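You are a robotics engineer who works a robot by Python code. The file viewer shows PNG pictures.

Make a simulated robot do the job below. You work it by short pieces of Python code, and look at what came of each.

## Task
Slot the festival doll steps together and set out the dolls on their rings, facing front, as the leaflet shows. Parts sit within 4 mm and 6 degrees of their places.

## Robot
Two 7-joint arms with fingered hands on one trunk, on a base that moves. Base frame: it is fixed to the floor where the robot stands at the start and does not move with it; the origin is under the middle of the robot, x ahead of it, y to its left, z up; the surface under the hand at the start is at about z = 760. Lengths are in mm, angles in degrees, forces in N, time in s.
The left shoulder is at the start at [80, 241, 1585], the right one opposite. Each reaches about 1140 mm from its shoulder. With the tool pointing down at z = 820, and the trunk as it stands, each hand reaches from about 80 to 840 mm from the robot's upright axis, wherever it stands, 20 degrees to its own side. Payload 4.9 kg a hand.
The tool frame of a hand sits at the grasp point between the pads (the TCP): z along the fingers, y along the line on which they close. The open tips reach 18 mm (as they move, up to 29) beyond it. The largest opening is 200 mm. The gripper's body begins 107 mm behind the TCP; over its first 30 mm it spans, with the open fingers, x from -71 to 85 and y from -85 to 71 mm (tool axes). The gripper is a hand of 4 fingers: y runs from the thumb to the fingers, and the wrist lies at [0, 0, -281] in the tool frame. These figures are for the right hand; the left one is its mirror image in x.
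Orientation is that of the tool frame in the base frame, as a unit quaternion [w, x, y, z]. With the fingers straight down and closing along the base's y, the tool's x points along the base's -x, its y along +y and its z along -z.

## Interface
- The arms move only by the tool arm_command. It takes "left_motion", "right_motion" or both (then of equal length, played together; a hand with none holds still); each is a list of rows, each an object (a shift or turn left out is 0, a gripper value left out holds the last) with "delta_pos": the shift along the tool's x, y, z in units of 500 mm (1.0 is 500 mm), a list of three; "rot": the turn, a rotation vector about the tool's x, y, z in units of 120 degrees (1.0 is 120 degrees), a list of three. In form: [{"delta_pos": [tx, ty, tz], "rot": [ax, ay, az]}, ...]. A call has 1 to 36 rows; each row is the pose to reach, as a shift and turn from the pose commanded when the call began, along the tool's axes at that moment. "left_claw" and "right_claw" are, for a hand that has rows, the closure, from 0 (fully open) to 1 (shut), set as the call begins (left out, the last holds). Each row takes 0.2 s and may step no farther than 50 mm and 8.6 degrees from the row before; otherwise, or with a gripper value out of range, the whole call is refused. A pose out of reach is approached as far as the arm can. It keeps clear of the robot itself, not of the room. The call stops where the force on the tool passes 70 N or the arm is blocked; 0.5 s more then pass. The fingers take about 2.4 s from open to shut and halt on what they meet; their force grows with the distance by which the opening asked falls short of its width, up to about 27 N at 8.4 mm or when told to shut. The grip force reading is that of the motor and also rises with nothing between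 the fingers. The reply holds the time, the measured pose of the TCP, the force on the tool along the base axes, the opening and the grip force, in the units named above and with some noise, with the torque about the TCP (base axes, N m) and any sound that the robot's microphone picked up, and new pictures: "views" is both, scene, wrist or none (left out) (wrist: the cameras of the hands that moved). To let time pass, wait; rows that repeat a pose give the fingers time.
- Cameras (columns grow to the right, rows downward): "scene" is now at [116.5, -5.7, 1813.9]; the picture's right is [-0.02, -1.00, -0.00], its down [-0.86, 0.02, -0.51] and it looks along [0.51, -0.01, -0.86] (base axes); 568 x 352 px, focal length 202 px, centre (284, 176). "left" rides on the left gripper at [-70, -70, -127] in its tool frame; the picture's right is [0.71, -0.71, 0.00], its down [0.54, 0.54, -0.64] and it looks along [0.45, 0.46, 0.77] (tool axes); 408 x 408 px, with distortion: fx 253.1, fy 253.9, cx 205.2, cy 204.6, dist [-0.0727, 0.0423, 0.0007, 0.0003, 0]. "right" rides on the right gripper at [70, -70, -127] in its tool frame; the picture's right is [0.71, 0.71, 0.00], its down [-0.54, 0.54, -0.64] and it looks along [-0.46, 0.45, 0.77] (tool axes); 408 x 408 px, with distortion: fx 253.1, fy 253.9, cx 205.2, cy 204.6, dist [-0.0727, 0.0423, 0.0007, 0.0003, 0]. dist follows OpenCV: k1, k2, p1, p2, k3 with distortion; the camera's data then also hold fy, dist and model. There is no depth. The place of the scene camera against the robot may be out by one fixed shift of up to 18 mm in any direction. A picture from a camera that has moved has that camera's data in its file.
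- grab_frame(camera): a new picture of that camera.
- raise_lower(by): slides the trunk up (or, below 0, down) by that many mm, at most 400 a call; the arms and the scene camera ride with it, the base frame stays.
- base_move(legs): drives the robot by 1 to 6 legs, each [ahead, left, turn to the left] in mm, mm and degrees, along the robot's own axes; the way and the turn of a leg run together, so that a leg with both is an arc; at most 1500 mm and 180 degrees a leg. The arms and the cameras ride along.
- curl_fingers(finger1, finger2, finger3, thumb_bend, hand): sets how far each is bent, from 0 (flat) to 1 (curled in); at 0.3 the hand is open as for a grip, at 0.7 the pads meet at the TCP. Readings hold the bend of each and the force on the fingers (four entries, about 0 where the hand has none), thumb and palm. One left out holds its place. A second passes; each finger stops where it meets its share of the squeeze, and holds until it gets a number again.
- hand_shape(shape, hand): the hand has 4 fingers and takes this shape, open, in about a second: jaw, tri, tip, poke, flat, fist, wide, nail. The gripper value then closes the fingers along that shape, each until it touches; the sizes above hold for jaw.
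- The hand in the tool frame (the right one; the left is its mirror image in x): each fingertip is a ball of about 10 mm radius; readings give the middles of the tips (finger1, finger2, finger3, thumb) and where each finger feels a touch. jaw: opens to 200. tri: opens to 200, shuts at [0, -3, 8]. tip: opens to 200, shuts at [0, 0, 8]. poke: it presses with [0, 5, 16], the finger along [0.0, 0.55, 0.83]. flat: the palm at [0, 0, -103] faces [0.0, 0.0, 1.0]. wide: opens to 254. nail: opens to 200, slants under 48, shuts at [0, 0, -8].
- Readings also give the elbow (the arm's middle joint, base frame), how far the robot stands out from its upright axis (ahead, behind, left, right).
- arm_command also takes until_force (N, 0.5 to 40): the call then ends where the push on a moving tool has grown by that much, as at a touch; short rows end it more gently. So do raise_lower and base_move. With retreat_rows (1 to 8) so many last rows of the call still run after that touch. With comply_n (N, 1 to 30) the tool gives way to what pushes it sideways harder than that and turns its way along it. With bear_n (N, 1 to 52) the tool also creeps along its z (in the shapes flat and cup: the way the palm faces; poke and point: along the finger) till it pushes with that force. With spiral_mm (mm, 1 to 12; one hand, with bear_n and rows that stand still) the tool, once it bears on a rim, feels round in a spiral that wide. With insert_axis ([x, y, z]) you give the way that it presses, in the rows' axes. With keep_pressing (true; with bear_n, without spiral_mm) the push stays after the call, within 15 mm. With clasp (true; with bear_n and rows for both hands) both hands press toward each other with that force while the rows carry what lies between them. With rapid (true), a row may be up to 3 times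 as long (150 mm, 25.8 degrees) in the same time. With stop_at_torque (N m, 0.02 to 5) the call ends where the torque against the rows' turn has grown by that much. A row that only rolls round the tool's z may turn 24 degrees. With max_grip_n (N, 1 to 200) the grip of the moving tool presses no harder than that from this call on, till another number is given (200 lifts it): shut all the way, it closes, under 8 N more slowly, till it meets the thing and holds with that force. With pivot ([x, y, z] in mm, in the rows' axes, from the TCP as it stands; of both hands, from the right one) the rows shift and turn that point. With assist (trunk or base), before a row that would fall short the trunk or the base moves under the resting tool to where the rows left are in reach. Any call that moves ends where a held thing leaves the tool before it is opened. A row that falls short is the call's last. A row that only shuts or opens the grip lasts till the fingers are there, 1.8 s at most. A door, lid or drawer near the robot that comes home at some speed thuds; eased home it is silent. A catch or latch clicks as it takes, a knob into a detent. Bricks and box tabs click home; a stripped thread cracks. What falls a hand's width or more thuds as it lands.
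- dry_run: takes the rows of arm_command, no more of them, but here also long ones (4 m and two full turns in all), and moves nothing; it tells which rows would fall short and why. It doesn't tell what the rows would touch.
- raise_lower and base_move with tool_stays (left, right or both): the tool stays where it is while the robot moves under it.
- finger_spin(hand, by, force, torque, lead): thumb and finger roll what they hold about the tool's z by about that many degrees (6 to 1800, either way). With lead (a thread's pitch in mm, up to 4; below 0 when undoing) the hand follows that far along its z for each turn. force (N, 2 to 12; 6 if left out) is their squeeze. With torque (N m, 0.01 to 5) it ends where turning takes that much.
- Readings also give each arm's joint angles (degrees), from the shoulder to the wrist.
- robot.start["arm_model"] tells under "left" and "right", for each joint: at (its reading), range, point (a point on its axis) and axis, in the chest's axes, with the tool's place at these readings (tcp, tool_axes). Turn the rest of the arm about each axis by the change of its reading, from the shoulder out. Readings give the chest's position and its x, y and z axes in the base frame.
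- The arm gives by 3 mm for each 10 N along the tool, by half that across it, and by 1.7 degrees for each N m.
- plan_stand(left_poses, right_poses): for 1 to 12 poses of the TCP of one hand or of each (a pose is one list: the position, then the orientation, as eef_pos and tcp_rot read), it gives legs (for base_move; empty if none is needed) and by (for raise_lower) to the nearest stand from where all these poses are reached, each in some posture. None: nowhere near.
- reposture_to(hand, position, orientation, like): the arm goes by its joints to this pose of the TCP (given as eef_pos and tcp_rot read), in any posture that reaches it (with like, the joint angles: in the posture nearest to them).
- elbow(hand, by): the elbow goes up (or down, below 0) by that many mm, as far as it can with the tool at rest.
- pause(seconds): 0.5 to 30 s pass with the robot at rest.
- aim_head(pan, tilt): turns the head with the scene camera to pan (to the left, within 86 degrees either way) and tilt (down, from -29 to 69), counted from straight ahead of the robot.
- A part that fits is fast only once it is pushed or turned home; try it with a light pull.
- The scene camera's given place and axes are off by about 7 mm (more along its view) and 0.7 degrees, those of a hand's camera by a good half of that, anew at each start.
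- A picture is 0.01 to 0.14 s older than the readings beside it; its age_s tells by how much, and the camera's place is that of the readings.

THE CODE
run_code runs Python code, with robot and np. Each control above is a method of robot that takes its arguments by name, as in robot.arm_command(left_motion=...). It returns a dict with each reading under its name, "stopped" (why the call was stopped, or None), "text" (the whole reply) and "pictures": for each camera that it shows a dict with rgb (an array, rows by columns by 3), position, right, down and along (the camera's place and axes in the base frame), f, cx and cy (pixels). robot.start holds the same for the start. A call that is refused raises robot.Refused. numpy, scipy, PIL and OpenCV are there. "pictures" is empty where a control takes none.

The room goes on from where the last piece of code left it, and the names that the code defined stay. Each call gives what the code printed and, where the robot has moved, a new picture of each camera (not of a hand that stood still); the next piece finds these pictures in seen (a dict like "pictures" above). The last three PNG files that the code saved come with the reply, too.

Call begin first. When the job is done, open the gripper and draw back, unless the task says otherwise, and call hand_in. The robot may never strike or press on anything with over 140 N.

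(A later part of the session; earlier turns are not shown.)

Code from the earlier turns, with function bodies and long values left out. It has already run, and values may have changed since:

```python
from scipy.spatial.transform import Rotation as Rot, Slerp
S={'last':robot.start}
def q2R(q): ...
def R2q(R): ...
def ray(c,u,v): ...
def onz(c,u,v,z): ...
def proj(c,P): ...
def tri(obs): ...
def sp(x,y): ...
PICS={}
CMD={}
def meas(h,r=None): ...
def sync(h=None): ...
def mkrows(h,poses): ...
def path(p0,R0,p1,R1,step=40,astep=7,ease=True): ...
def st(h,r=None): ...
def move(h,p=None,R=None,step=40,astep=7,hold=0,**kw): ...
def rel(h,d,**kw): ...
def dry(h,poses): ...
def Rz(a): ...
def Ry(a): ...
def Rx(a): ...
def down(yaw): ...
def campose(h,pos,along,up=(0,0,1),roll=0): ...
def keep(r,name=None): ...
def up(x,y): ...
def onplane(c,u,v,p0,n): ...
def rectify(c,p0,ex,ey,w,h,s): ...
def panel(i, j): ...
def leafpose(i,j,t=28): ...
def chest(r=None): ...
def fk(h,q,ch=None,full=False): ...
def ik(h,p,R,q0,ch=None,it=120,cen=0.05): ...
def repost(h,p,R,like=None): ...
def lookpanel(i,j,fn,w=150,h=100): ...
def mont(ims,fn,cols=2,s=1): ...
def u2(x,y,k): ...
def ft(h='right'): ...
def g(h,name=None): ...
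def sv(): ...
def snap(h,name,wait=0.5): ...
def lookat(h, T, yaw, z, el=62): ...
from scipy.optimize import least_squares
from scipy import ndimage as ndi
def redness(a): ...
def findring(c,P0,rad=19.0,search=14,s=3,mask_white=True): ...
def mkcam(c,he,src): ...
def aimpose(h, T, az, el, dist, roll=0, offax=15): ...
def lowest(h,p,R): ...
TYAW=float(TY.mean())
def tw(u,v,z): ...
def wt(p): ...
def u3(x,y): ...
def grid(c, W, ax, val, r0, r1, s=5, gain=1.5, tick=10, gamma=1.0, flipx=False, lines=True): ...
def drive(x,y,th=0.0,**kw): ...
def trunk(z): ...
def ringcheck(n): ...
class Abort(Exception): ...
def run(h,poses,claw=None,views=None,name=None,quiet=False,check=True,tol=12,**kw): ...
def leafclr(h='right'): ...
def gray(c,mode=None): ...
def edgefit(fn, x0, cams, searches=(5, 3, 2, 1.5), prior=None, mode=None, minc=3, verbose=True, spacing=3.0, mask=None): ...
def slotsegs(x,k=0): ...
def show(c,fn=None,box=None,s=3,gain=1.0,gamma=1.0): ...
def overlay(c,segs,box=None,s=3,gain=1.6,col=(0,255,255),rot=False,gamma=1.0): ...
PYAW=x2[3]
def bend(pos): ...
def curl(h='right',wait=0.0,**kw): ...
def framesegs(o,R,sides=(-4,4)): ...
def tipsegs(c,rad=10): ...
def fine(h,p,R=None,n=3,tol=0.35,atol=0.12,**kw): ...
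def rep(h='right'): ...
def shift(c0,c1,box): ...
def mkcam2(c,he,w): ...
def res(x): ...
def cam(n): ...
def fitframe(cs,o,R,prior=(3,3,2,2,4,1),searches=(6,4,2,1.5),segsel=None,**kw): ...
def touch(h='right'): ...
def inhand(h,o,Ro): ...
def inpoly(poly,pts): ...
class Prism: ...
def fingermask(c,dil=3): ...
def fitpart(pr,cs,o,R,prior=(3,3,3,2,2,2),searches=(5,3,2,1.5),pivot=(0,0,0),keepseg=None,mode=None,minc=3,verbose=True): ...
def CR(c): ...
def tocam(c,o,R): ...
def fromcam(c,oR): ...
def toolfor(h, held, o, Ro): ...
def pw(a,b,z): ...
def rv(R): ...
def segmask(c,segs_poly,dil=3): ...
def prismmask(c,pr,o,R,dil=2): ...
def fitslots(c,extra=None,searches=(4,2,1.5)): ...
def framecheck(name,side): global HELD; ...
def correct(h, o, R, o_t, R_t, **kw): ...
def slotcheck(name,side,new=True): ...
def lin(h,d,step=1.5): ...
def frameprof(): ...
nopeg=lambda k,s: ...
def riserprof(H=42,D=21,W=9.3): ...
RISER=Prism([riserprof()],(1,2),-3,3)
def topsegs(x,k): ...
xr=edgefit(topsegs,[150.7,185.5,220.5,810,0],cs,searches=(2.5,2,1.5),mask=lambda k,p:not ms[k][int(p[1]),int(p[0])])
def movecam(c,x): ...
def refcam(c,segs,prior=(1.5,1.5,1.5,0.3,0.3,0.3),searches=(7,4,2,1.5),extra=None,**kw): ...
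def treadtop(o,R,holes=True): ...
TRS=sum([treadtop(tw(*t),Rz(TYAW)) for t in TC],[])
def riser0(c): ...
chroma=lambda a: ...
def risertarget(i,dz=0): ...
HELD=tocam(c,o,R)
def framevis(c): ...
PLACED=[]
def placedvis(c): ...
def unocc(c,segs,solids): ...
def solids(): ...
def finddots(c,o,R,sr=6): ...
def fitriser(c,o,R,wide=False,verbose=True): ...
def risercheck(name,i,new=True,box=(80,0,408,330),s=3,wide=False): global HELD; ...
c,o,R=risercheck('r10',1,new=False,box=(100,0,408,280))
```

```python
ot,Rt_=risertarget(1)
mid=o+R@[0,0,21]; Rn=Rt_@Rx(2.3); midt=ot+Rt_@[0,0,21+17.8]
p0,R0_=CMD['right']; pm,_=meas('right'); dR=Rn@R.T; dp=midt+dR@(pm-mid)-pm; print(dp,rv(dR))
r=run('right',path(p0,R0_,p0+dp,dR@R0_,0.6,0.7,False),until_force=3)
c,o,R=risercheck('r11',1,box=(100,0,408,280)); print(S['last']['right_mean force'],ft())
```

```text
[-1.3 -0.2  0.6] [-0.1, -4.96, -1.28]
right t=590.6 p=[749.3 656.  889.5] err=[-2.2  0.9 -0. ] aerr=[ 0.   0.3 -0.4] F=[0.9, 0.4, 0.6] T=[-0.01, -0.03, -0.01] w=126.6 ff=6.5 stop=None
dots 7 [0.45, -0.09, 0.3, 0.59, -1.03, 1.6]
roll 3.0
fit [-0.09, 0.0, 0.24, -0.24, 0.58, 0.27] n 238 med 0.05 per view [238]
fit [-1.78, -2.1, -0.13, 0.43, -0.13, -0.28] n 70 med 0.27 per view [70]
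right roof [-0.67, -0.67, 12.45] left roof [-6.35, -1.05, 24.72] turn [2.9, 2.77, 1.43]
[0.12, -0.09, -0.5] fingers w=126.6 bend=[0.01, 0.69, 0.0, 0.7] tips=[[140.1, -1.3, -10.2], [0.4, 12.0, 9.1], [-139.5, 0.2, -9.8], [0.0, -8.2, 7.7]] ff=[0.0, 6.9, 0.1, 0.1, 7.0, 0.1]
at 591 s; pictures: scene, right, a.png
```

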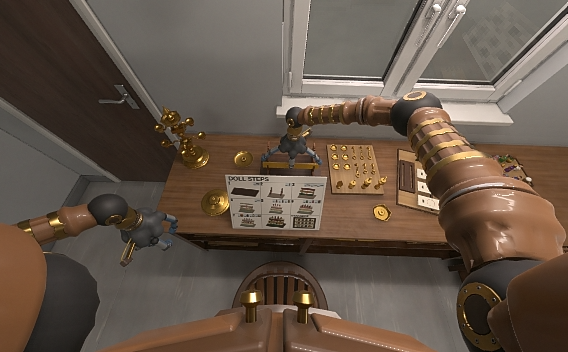

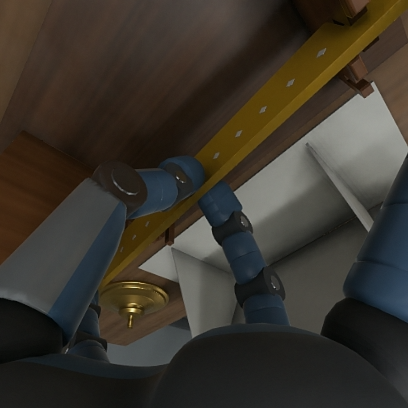

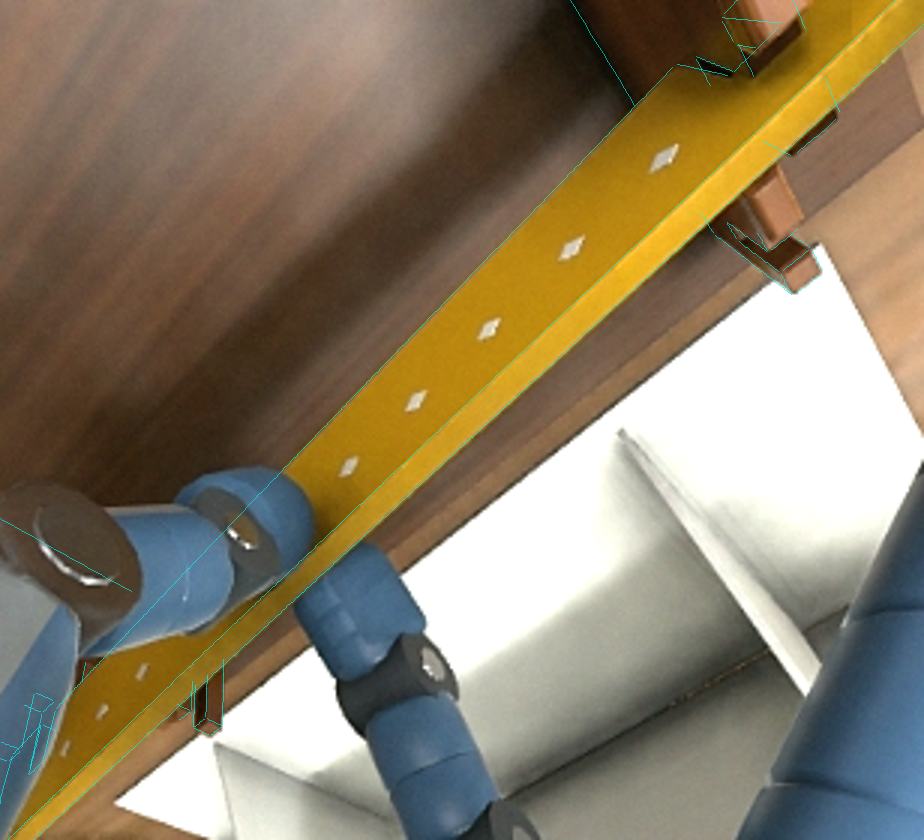

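```python
cA=cam('pl4'); print('lamp base',onz(cA,587-408,710-408,775),'dish',onz(cA,578-408,628-408,775))
print('lamp from scene',tri([(PICS['b1_scene'],145,128),(seen['scene'],164,109)]))
p,R=campose('left',[700,1085,1010],[0.12,-0.86,-0.5],up=(0,0,-1)); print(p,R[:,2],p-281*R[:,2])
print(dry('left',[(np.array([500,1120,1000.]),down(-180)),(np.array([660,1040,980.]),down(-218)),(p,R)]))
keep(robot.hand_shape(shape='jaw',hand='left')) if False else None
move('left',[500,1130,1000.],down(-170),claw=0.8,quiet=True); c=snap('left','lamp'); show(c,'a.png',s=2,gain=1.5)
```

```text
lamp base [ 845.2 1195.5  775. ] dish [843. 920. 775.]
lamp from scene (array([ 909.2, 1251.2, 1101.1]), [1.4, 1.4])
[717.6 949.6 926.1] [ 0.  -0.3 -0.9] [ 703.7 1044.5 1190.3]
every row is in reach
left fingertips at the last pose, as now bent (base frame): [[695.0, 964.0, 912.0], [700.0, 924.0, 926.0], [742.0, 930.0, 926.0], [737.0, 970.0, 912.0]]
at 593 s; pictures: scene, left, a.png
```

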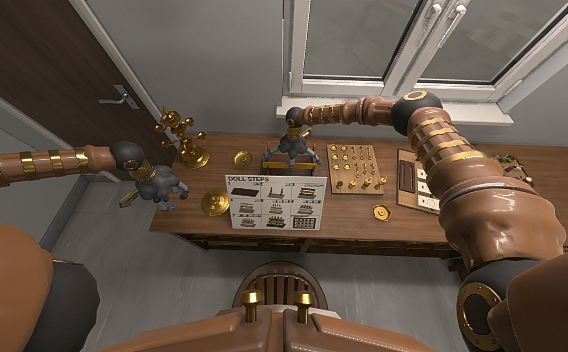

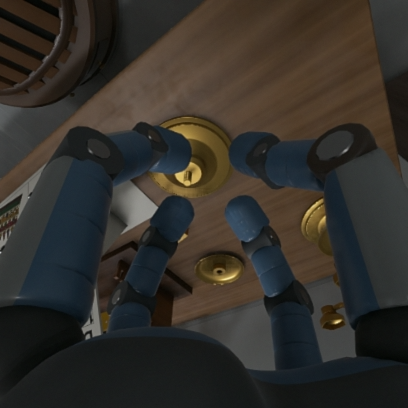

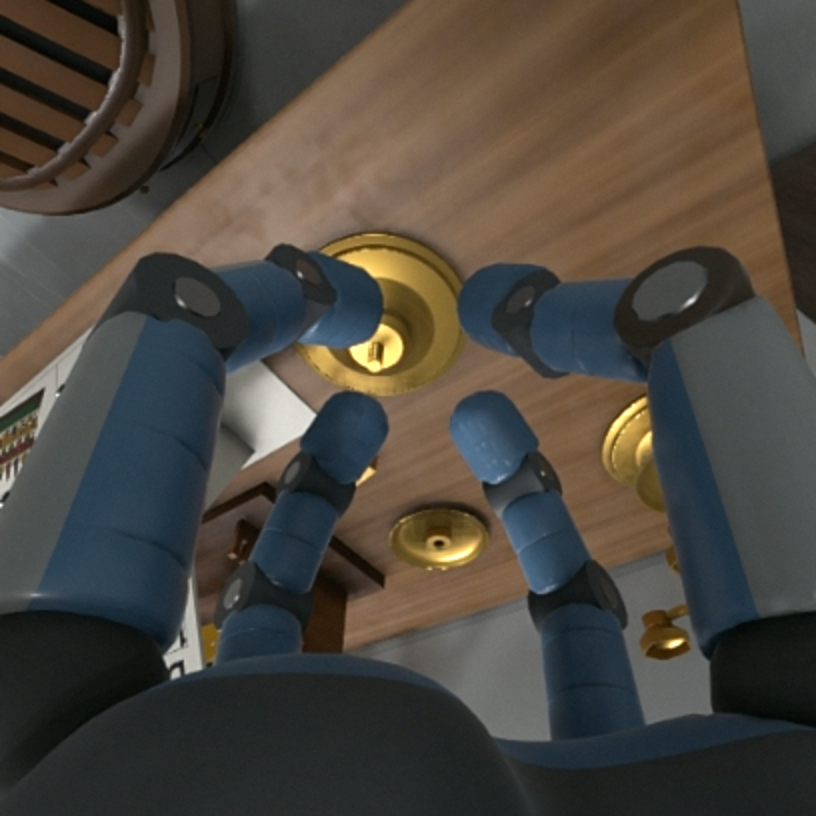

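```python
move('left',[650,1040,980.],down(-218),step=25,quiet=True); move('left',p,R,step=20); move('left',claw=0,hold=2,quiet=True)
LOBS=(p.copy(),R.copy())
cl=cam(snap('left','o0'))
c=cam('r11'); o,R=fromcam(c,HELD)
print(S['last']['left_joint angles'])
u,v=proj(cl,pw(-19,120,870))[0]; box=(int(u-60),int(v-50),int(u+60),int(v+50))
mont([show(cl,None,box=box,s=7,gain=2).rotate(180),overlay(cl,framevis(cl)+[(o+R@a,o+R@b) for a,b in RISER.visible(R.T@(cl['position']-o))],box=box,s=7,gain=2,rot=True)],'a.png')
```

```text
left t=598.3 p=[720.4 951.1 927.2] err=[2.8 1.5 1.1] aerr=[ 0.1 -0.  -0.1] F=[0.2, 0.0, -0.2] T=[0.01, 0.02, -0.01] w=39.5 ff=0.0 stop=None
[55.1, 75.2, -119.4, 91.5, 88.2, -47.0, -91.6]
at 601 s; pictures: scene, left, a.png
```

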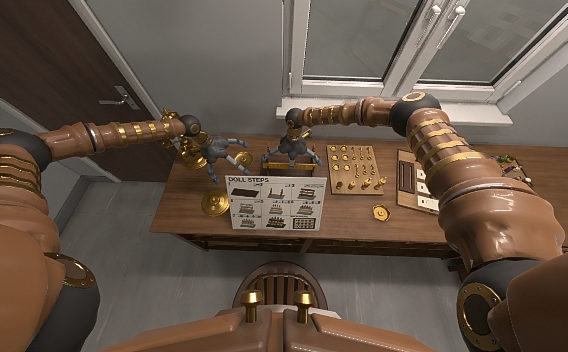

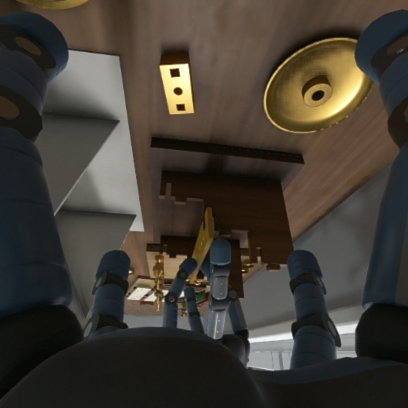

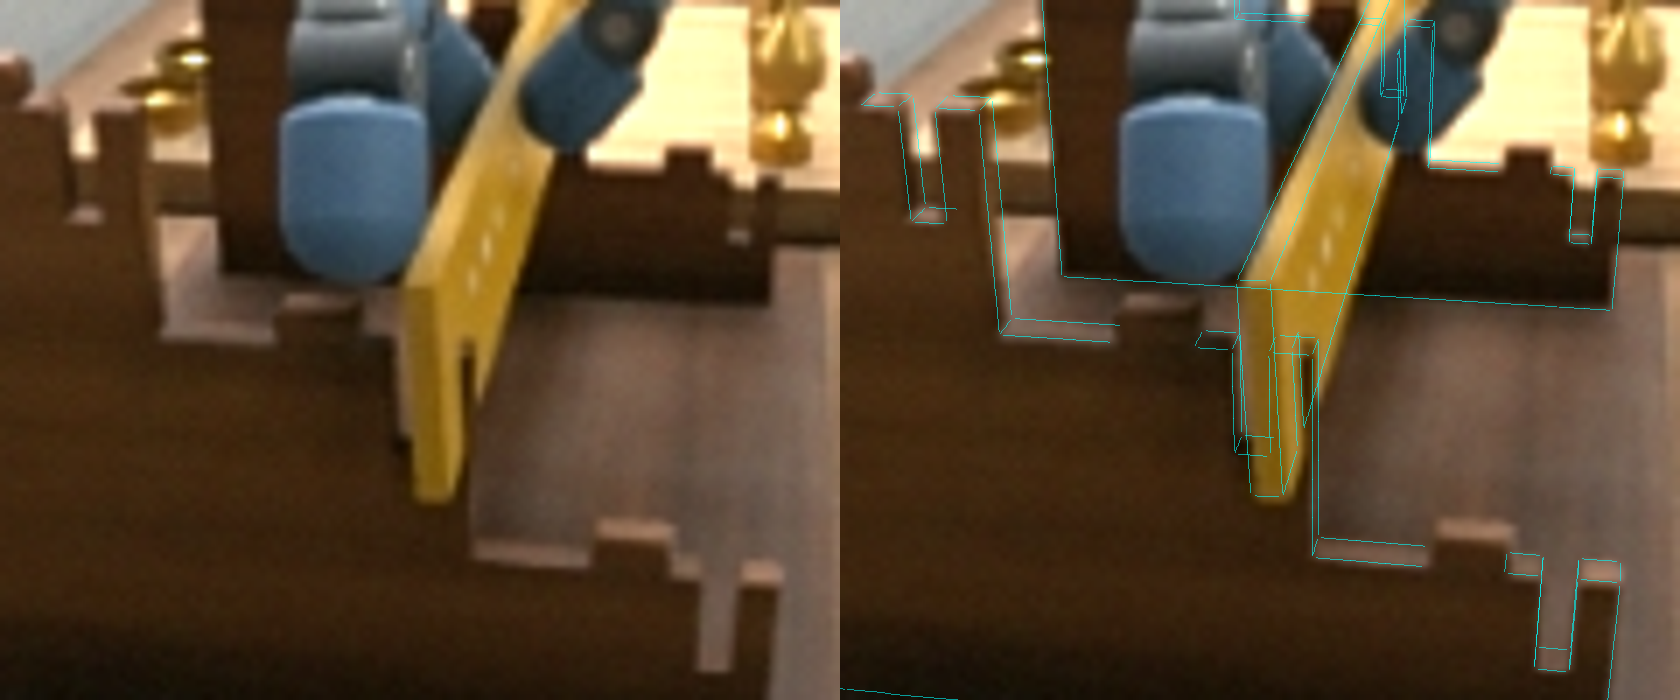

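```python
def both(name,i,new=True):
    global HELD
    c=cam(snap('right',name) if new else name); cl=cam(snap('left',name+'l') if new else name+'l'); o,R=fromcam(c,HELD)
    o,R,sg=fitriser(c,o,R,verbose=False); H=tocam(c,o,R)
    cs=[]
    for cc in (c,cl):
        segs=unocc(cc,framevis(cc)+placedvis(cc),solids()+[(RISER,o,R)])
        cs.append(refcam(cc,segs,extra=prismmask(cc,RISER,o,R,dil=2)|othermask(cc,c),searches=(4,3,2,1.5),minc=2))
    o,R=fromcam(cs[0],H)
    def ks(k,s):
        m=o+R@((s[0]+s[1])/2)
        if k==1 and othermask(cs[1],c,cache=True)[tuple(np.clip(proj(cs[1],m)[0][::-1].astype(int),0,407))]: return False
        return len(unocc(cs[k],[(o+R@s[0],o+R@s[1])],solids()))>0
    o,R,sg=fitpart(RISER,cs,o,R,pivot=(0,0,36),prior=(1,1,1,1,2,1),searches=(3,2,1.5),minc=3,keepseg=ks)
    HELD=tocam(cs[0],o,R); ot,Rt_=risertarget(i)
    er=Rt_.T@(o+R@[0,-120,21]-ot)-[0,-120,21]; el=Rt_.T@(o+R@[0,120,21]-ot)-[0,120,21]
    print('right roof',np.round(er,2).tolist(),'left roof',np.round(el,2).tolist(),'turn',rv(Rt_.T@R),S['last']['right_mean force'],S['last']['right_finger forces'])
    u,v=proj(cs[1],o+R@[0,120,21])[0]; box=(int(u-45),int(v-45),int(u+45),int(v+45))
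    mont([overlay(cs[0],sg[0]+unocc(cs[0],framevis(cs[0]),solids()+[(RISER,o,R)]),box=(100,0,408,280),s=2.25,gain=2.4),overlay(cs[1],sg[1]+unocc(cs[1],framevis(cs[1]),solids()+[(RISER,o,R)]),box=box,s=7,gain=2.2,rot=True)],'a.png')
    return cs,o,R,er,el
_om={}
def othermask(cc,c,cache=False):
    if cc['hand']==c['hand']: return np.zeros((408,408),bool)
    if cache and 'm' in _om: return _om['m']
    d=dict(cc); d['tcp']=c['tcp']; d['tips']=c['tips']; d['hand']=c['hand']; _om['m']=fingermask(d,dil=1); return _om['m']
rel('right',[0,0,2.5],quiet=True); run('right',lin('right',[3.2,0,0],0.8),until_force=3)
cs,o,R,er,el=both('r12',1)
```

```text
right t=603.1 p=[754.  656.  891.6] err=[-0.7  0.9 -0.4] aerr=[ 0.   0.5 -0.5] F=[0.2, 0.4, -0.1] T=[-0.03, -0.01, -0.01] w=126.6 ff=6.6 stop=None
fit [-1.65, -0.85, -0.62, -0.0, -0.1, 0.0] n 68 med 0.28 per view [68]
fit [0.15, -1.31, 0.0, 0.06, -0.09, -0.06] n 172 med 0.2 per view [172]
fit [-0.28, 0.37, -0.53, -0.09, -0.06, 0.05] n 284 med 0.06 per view [235, 49]
right roof [0.46, 0.36, 16.33] left roof [1.21, 0.23, 24.24] turn [1.89, 3.86, -0.12] [-0.16, -0.21, -0.73] [0.0, 6.9, 0.1, 0.0, 6.8, 0.0]
at 604 s; pictures: scene, right, a.png
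```

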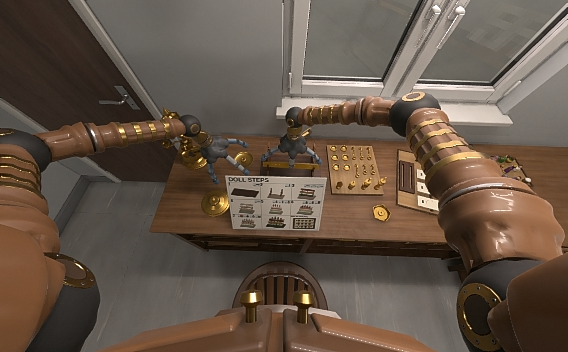

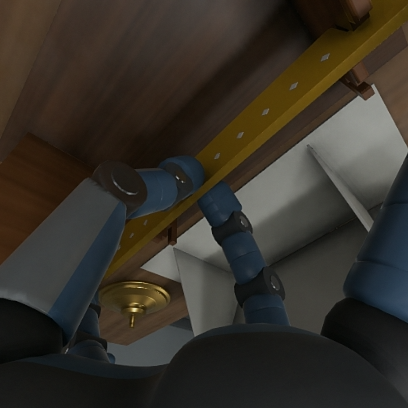

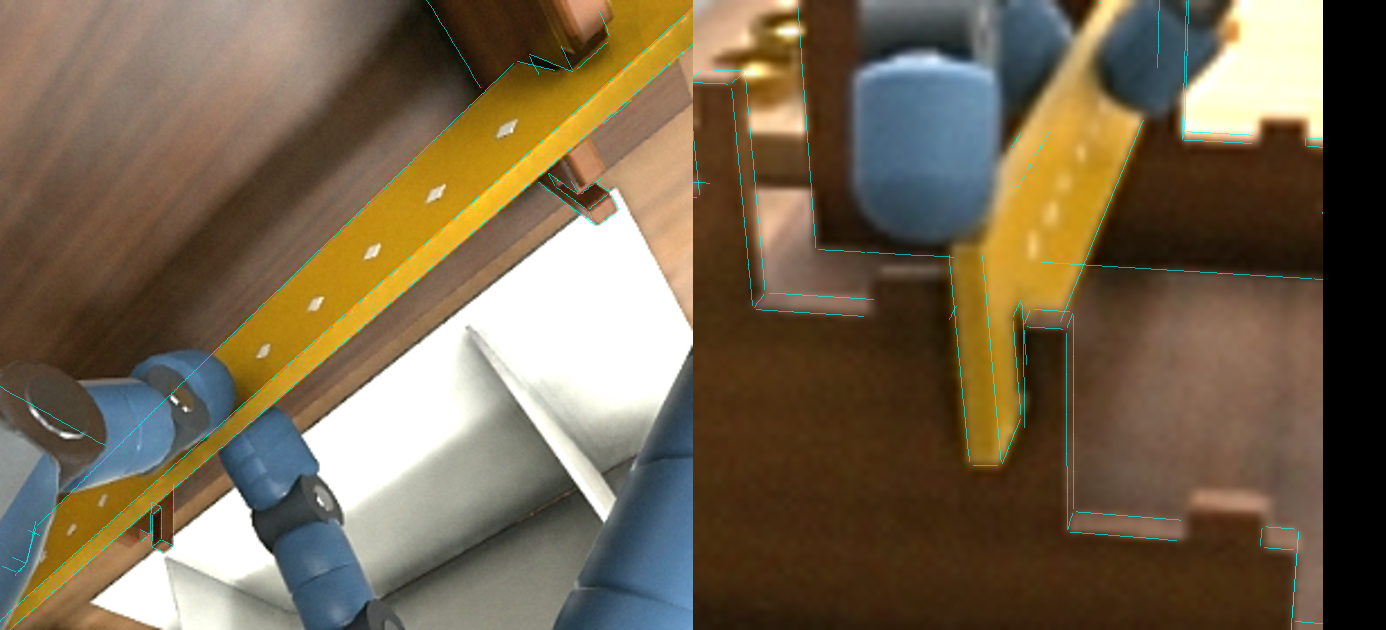

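```python
rel('right',[-0.6,0,0],quiet=True); run('right',lin('right',[0,0,-6],0.75),until_force=2)
cs,o,R,er,el=both('r13',1)
```

```text
right t=606.7 p=[752.7 655.1 885.8] err=[-1.4  0.  -0.2] aerr=[ 0.2  0.5 -0.4] F=[-0.3, -0.6, 0.6] T=[0.12, 0.01, -0.02] w=126.6 ff=7.3 stop=None
fit [-1.57, -1.13, 0.13, 0.04, -0.39, -0.21] n 81 med 0.25 per view [81]
fit [0.22, -0.96, -0.01, 0.11, -0.03, -0.07] n 166 med 0.2 per view [166]
fit [0.02, 0.31, 0.02, -0.2, 0.06, 0.1] n 281 med 0.06 per view [239, 42]
right roof [-0.05, -0.1, 9.72] left roof [0.4, -0.39, 21.46] turn [2.81, 2.53, -0.05] [-0.6, -0.52, 0.78] [0.1, 7.5, 0.6, 0.1, 6.7, 0.0]
at 608 s; pictures: scene, right, a.png
```

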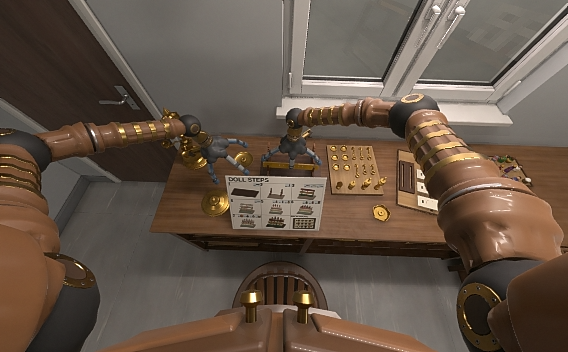

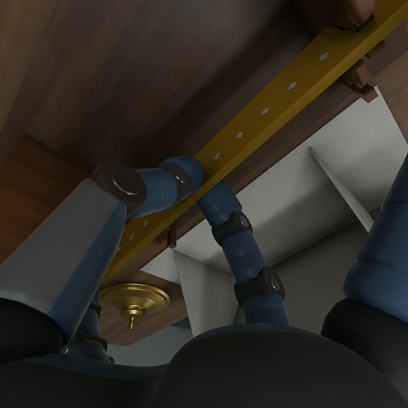

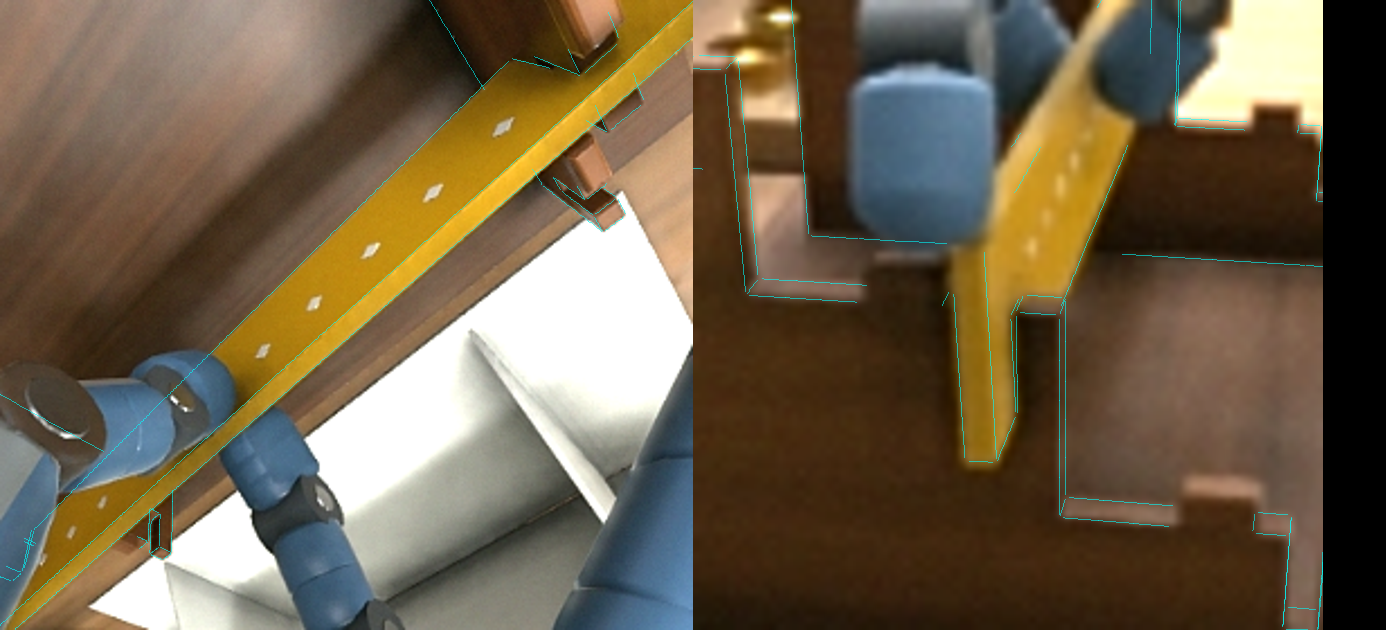

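```python
p0,R0_=CMD['right']
r=run('right',path(p0,R0_,p0+[-0.5,0,-1.5],Rx(-1.2)@R0_,0.3,0.2,False),until_force=2.5)
cs,o,R,er,el=both('r14',1)
```

```text
right t=609.3 p=[751.9 654.9 883.2] err=[-1.7 -0.2 -1.3] aerr=[-0.3  0.  -0.5] F=[0.7, -0.3, -1.1] T=[0.01, -0.01, -0.01] w=126.6 ff=6.8 stop=None
fit [-1.31, 0.17, -0.24, -0.05, -0.26, -0.17] n 77 med 0.24 per view [77]
fit [0.02, -0.58, 0.35, 0.08, -0.25, -0.11] n 166 med 0.21 per view [166]
fit [-0.01, 0.37, -0.02, 0.13, 0.03, -0.08] n 286 med 0.07 per view [237, 49]
right roof [-0.11, -0.44, 10.93] left roof [-0.24, -0.47, 14.5] turn [0.85, 2.96, 0.05] [-0.06, 0.24, -0.71] [0.0, 7.0, 0.1, 0.1, 7.0, 0.0]
at 610 s; pictures: scene, a.png
```

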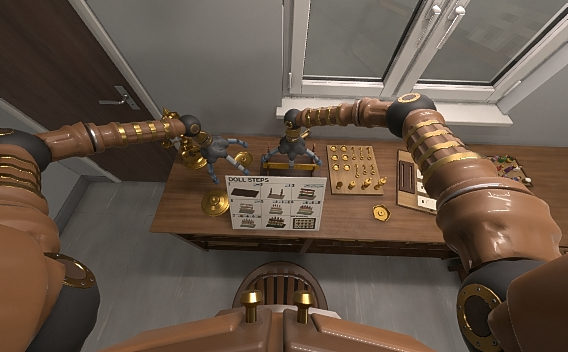

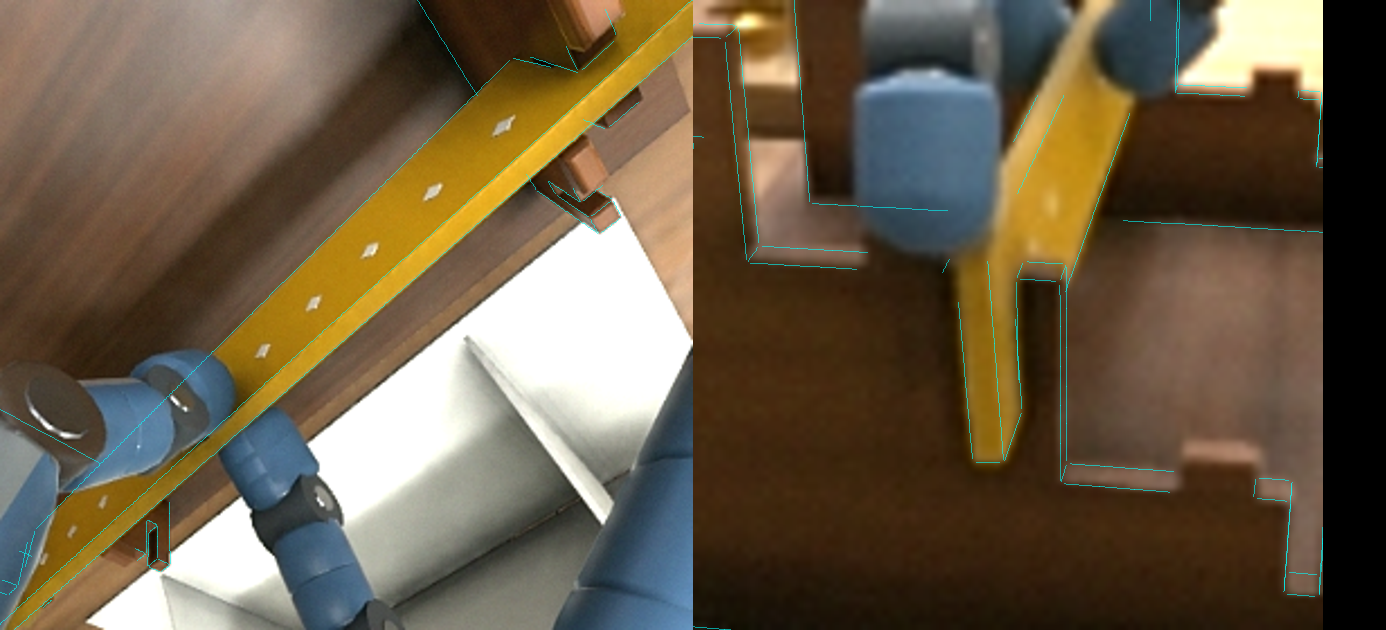

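```python
r=run('right',lin('right',[0,0,-16],1.0),until_force=2.5)
cs,o,R,er,el=both('r15',1)
```

```text
right t=613.6 p=[752.7 654.4 871.4] err=[-0.9 -0.7  2.9] aerr=[-0.3  0.  -0.5] F=[-1.8, -0.2, -0.5] T=[0.02, 0.05, -0.02] w=126.6 ff=5.9 stop=stopped in row 14 (right hand): the force on the tool changed by as much as was asked; the commanded pose now lies on the row's line, as far along as the tool got
fit [-2.81, 0.16, -1.29, 0.33, -0.1, -0.05] n 103 med 0.29 per view [103]
fit [-1.39, -0.86, -0.96, 0.01, -0.21, 0.05] n 153 med 0.17 per view [153]
fit [0.33, 0.39, 0.55, -0.27, 0.24, 0.18] n 276 med 0.06 per view [237, 39]
right roof [0.88, -0.52, 0.26] left roof [0.63, -0.52, 0.93] turn [0.16, 0.57, 0.06] [-1.85, -0.15, -0.92] [0.0, 8.6, 0.1, 0.1, 6.9, 0.1]
at 615 s; pictures: scene, right, a.png
```

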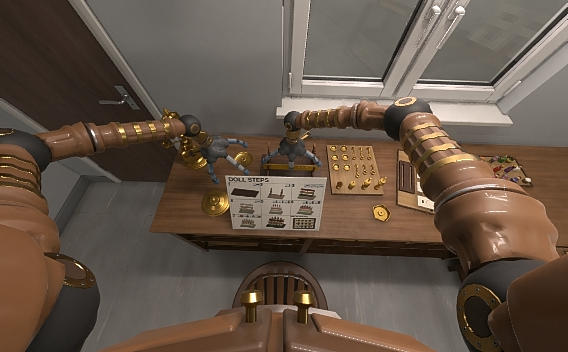

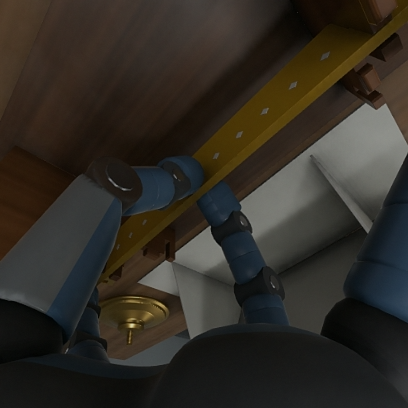

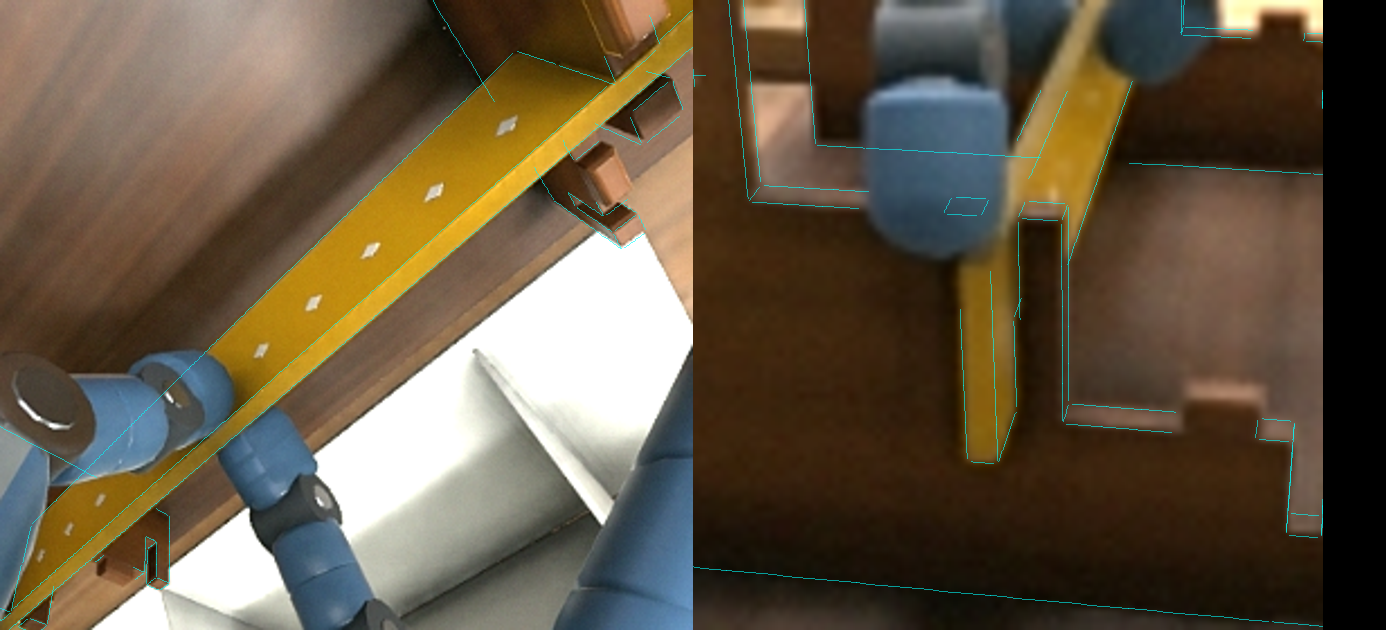

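```python
curl(finger2=bend(20),thumb_bend=bend(20),wait=0.5)
rel('right',[0,0,30],step=8,quiet=True)
cl=cam(snap('left','o1')); c2=refcam(cl,unocc(cl,framevis(cl),solids()),searches=(3,2,1.5),minc=2)
o,R,sg=fitpart(RISER,[c2],*risertarget(1),prior=(1,0.5,1,0.5,2,0.3),searches=(2,1.5),keepseg=lambda k,s:len(unocc(c2,[(risertarget(1)[0]+Rz(PYAW)@s[0],risertarget(1)[0]+Rz(PYAW)@s[1])],solids()))>0)
PLACED.append((RISER,*risertarget(1)))
move('right',[750,640,1040],down(90),quiet=True,step=25)
curl(finger1=0.3,finger3=0.0,finger2=bend(36),thumb_bend=bend(36),wait=1)
p,R=campose('left',[730,1020,1090],[0.05,-1,-0.15],up=(0,0,-1)); print(p,p-281*R[:,2],lowest('left',p,R))
```

```text
fingers w=127.4 bend=[0.01, 0.66, 0.0, 0.66] tips=[[140.1, -1.3, -10.2], [-0.6, 19.6, 8.8], [-141.7, -0.1, -9.9], [0.6, -19.7, 7.5]] ff=[0.0, 0.1, 0.1, 0.1, 0.0, 0.0]
fit [-0.97, -0.89, -0.24, 0.07, -0.11, 0.03] n 211 med 0.22 per view [211]
fit [0.14, 0.0, 1.67, -0.07, 0.5, -0.01] n 74 med 0.06 per view [74]
fingers w=101.3 bend=[0.3, 0.59, 0.0, 0.59] tips=[[110.6, 0.4, 7.1], [0.0, 37.5, 8.2], [-140.1, 0.2, -10.2], [-1.1, -36.9, 8.4]] ff=[0.0, 0.1, 0.0, 0.1, 0.0, 0.1]
[ 736.6  862.4 1061.8] [ 726.7 1047.9 1272.7] [[ 656.1  911.8 1004.2]
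 [ 663.   795.4 1106.9]
 [ 817.9  801.7 1107.5]
 [ 811.7  920.  1005. ]]
at 622 s; pictures: scene, right
```

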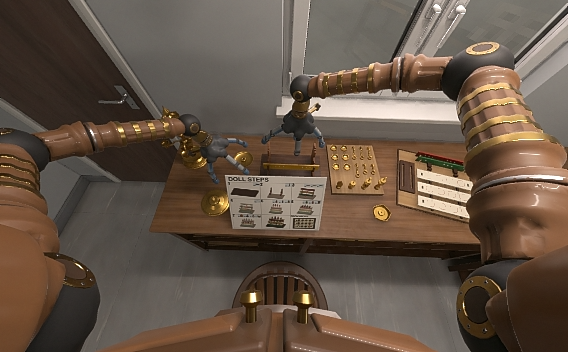

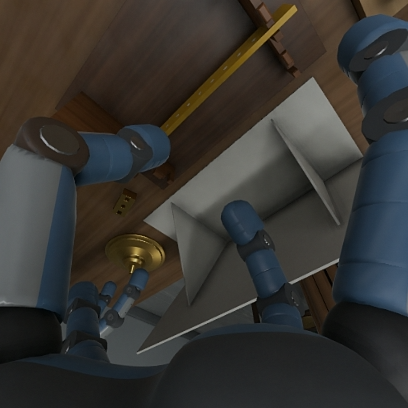

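```python
move('right',[750,610,1075],down(90),quiet=True,step=25)
move('left',[717,960,1030],step=20,quiet=True)
p,R=campose('left',[750,1020,1090],[0.0,-1,-0.1],up=(0,0,-1))
move('left',p,R,step=15)
def sideview(name):
    cl=cam(snap('left',name)); p,R=meas('right'); print(ft())
    return grid(cl,lambda a,b,z:p+R@np.array([b,-a,-z]),'v',0,(-100,100),(-30,120),s=4,gain=1.7,lines=True)
i1=sideview('th0')
curl(finger2=bend(11),thumb_bend=bend(11),wait=1); i2=sideview('th1')
mont([i1,i2],'a.png')
```

```text
left t=626.9 p=[ 750.1  860.9 1069.7] err=[ 1.4 -0.2  0.2] aerr=[0.1 0.3 0.1] F=[-0.1, 0.6, 0.6] T=[0.0, 0.02, 0.01] w=198.0 ff=0.0 stop=None
fingers w=101.1 bend=[0.3, 0.59, 0.0, 0.59] tips=[[110.6, 0.4, 7.1], [0.0, 37.5, 8.2], [-140.1, 0.2, -10.2], [-1.1, -36.9, 8.4]] ff=[0.1, 0.0, 0.0, 0.0, 0.0, 0.0]
fingers w=95.9 bend=[0.3, 0.69, 0.0, 0.69] tips=[[110.6, 0.4, 7.1], [-0.4, 12.0, 8.1], [-140.1, 0.2, -10.2], [-0.9, -12.7, 8.1]] ff=[0.0, 0.0, 0.0, 0.1, 0.0, 0.0]
fingers w=95.9 bend=[0.3, 0.69, 0.0, 0.69] tips=[[110.6, 0.4, 7.1], [-0.4, 12.0, 8.1], [-140.1, 0.2, -10.2], [-0.9, -12.7, 8.1]] ff=[0.1, 0.0, 0.1, 0.0, 0.0, 0.0]
at 630 s; pictures: scene, right, left, a.png
```

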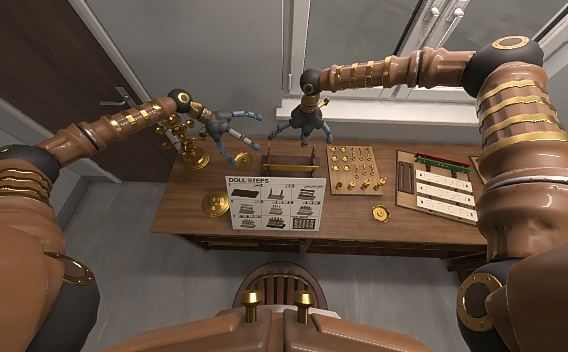

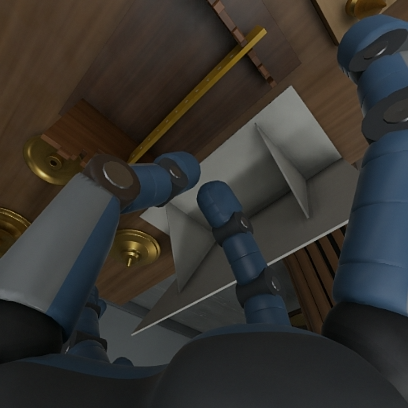

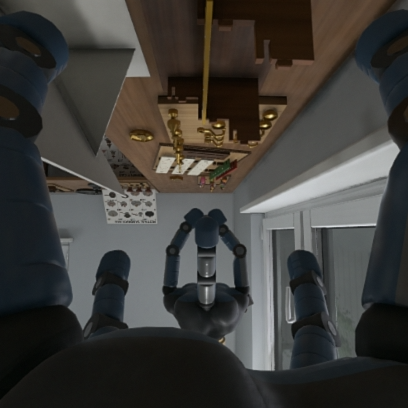

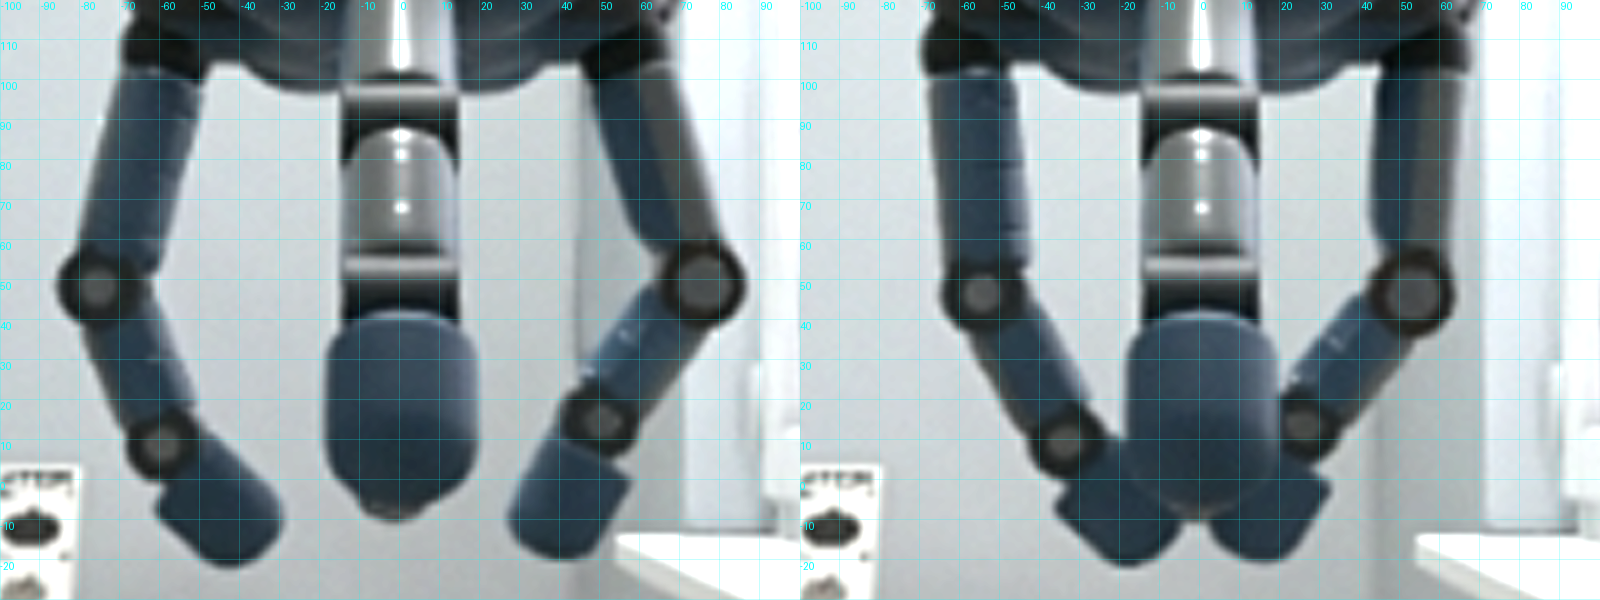

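```python
LUP=(LOBS[0]+[0,0,130],LOBS[1])
move('left',*LUP,step=20,quiet=True)
move('right',[780,520,1030],down(90),quiet=True,step=25)
curl(finger1=0,finger3=0,finger2=bend(19),thumb_bend=bend(14),wait=0.5)
drive(60,60)
def riser_hover(k,name,others):
    move('right',tw(xr[k],xr[4],900),down(TYAW+90),step=30,quiet=True)
    move('right',tw(xr[k]-0.5,xr[4],835),step=12,quiet=True)
    c=cam(snap('right',name)); ts=topsegs(xr,0); segs=TRS+sum([ts[4*j:4*j+4] for j in others],[])
    c2=refcam(c,segs,minc=6); print(wt(c['tcp'][0]),wt(c2['tcp'][0]),ft())
    overlay(c2,segs+tipsegs(c2),box=(60,0,408,330),s=2.2,gain=1.8).save('a.png')
    return c2
c2=riser_hover(1,'s0',(1,2))
```

```text
fingers w=127.5 bend=[0.0, 0.66, 0.0, 0.68] tips=[[140.4, 0.2, -10.3], [-0.4, 19.0, 8.0], [-140.1, 0.2, -10.2], [0.7, -14.7, 7.7]] ff=[0.0, 0.1, 0.0, 0.0, 0.1, 0.0]
base [57.4, 43.1, -0.7] None L [ 717.   288.7 1059.1] R [ 772.5 -142.6 1031.4]
fit [-1.43, 1.13, -0.92, 0.01, -0.27, 0.01] n 306 med 0.08 per view [306]
[184.1  -1.8 834.1] [182.4  -1.1 833.2] fingers w=127.6 bend=[0.0, 0.66, 0.0, 0.68] tips=[[140.4, 0.2, -10.3], [-0.4, 19.0, 8.0], [-140.1, 0.2, -10.2], [0.7, -14.7, 7.7]] ff=[0.1, 0.1, 0.1, 0.1, 0.0, 0.0]
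at 643 s; pictures: scene, right, left, a.png
```

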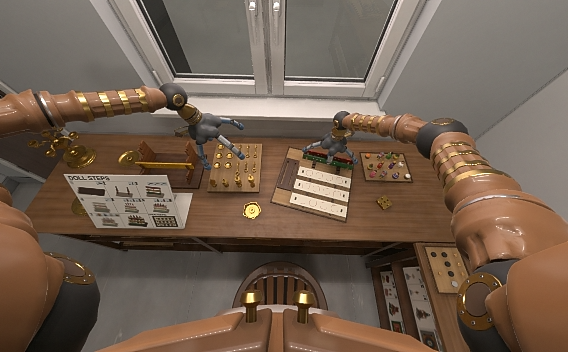

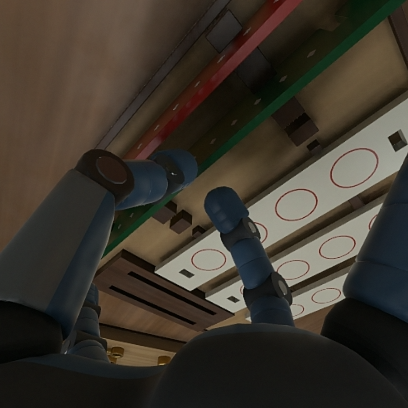

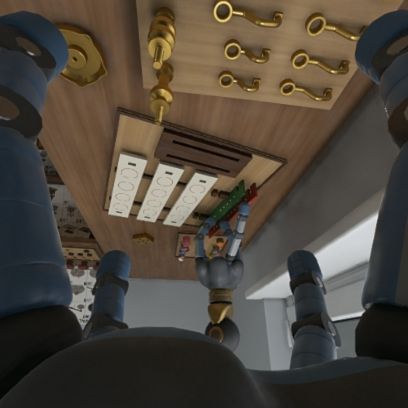

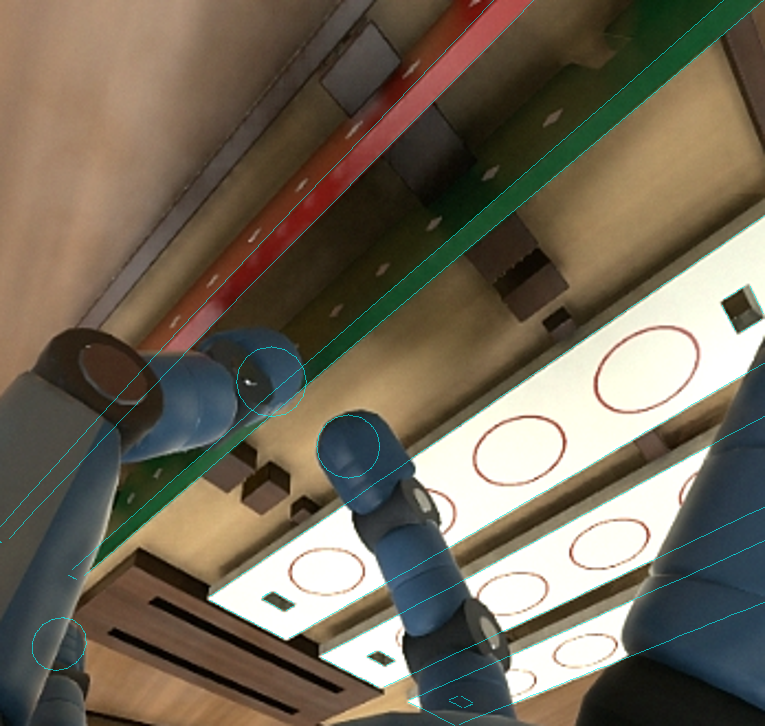

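```python
def riser_pick(k,c2,name,zt=812.3):
    d=tw(xr[k]-0.4,xr[4],zt)-c2['tcp'][0]
    rel('right',[d[0],d[1],0],quiet=True)
    r=run('right',lin('right',[0,0,d[2]],1.5),until_force=2)
    curl(finger2=bend(13)); curl(finger2=0.70,thumb_bend=0.70); curl(finger2=0.712,thumb_bend=0.712,wait=0.7); print(touch(),S['last']['right_mean force'])
    ff=S['last']['right_finger forces']
    if min(ff[1],ff[4])<3: raise Abort('weak grip')
    r=run('right',lin('right',[0,0,22],2),until_force=4)
    if r['stopped']: raise Abort('stuck')
    rel('right',[0,0,120],step=20,quiet=True)
    move('right',[700,-100,1020],down(90+PYAW),step=25,quiet=True); print(ft(),touch())
    c=cam(snap('right',name)); o,R=riser0(c); R=R@Ry(-5); o=o+R@[0,0,0]+[3,0,-2]
    o,R,sg=fitriser(c,o,R); o,R,sg=fitriser(c,o,R,wide=True)
    print('in hand',rv(riser0(c)[1].T@R))
    overlay(c,sg[0],box=(80,0,408,300),s=2.5,gain=2).save('a.png')
    return tocam(c,o,R)
HELD=riser_pick(1,c2,'s1')
```

```text
right t=646.5 p=[ 823.9 -222.9  813.6] err=[ 1.3 -0.9 -0.5] aerr=[-0.1  0.1  0.1] F=[-1.0, 1.1, 0.0] T=[0.04, 0.01, -0.02] w=127.6 ff=0.0 stop=None
fingers w=127.6 bend=[0.0, 0.68, 0.0, 0.68] tips=[[140.4, 0.2, -10.3], [-0.7, 14.7, 8.1], [-140.1, 0.2, -10.2], [0.7, -14.7, 7.7]] ff=[0.1, 0.0, 0.1, 0.0, 0.1, 0.0]
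fingers w=127.3 bend=[0.0, 0.7, 0.0, 0.7] tips=[[140.4, 0.2, -10.3], [-0.2, 10.9, 7.9], [-140.1, 0.2, -10.2], [0.1, -10.3, 8.3]] ff=[0.0, 6.0, 0.0, 0.1, 5.6, 0.1]
fingers w=127.2 bend=[0.0, 0.69, 0.0, 0.7] tips=[[140.4, 0.2, -10.3], [-0.5, 12.6, 9.2], [-140.1, 0.2, -10.2], [-0.5, -8.5, 7.7]] ff=[0.0, 10.3, 0.0, 0.0, 10.2, 0.1]
[None, [0.4, 4.9, 9.1], None, [0.2, -1.2, 8.1]] [-0.03, -0.52, 0.08]
right t=652.7 p=[ 822.3 -221.7  835. ] err=[-0.3  0.3 -1.1] aerr=[-0.1  0.1  0.1] F=[0.4, -0.3, -0.6] T=[-0.01, -0.03, 0.0] w=126.7 ff=10.6 stop=None
fingers w=126.7 bend=[0.0, 0.69, 0.0, 0.7] tips=[[140.4, 0.2, -10.3], [-0.5, 12.6, 9.2], [-140.1, 0.2, -10.2], [-0.5, -8.5, 7.7]] ff=[0.0, 10.2, 0.0, 0.0, 10.1, 0.0] [None, [0.1, 5.0, 9.3], None, [0.5, -0.4, 8.1]]
dots 7 [-0.61, 0.79, 2.58, -0.41, 0.36, -0.01]
roll 2.0
fit [-7.69, 0.0, -12.7, 0.06, -1.71, -0.01] n 136 med 0.06 per view [136]
dots 7 [3.01, 0.72, 5.16, -6.22, -5.07, 3.82]
roll -14.0
fit [0.06, 0.09, -0.95, 0.03, -0.01, -0.66] n 47 med 0.55 per view [47]
in hand [-6.11, -23.42, 3.75]
at 657 s; pictures: scene, right, a.png
```

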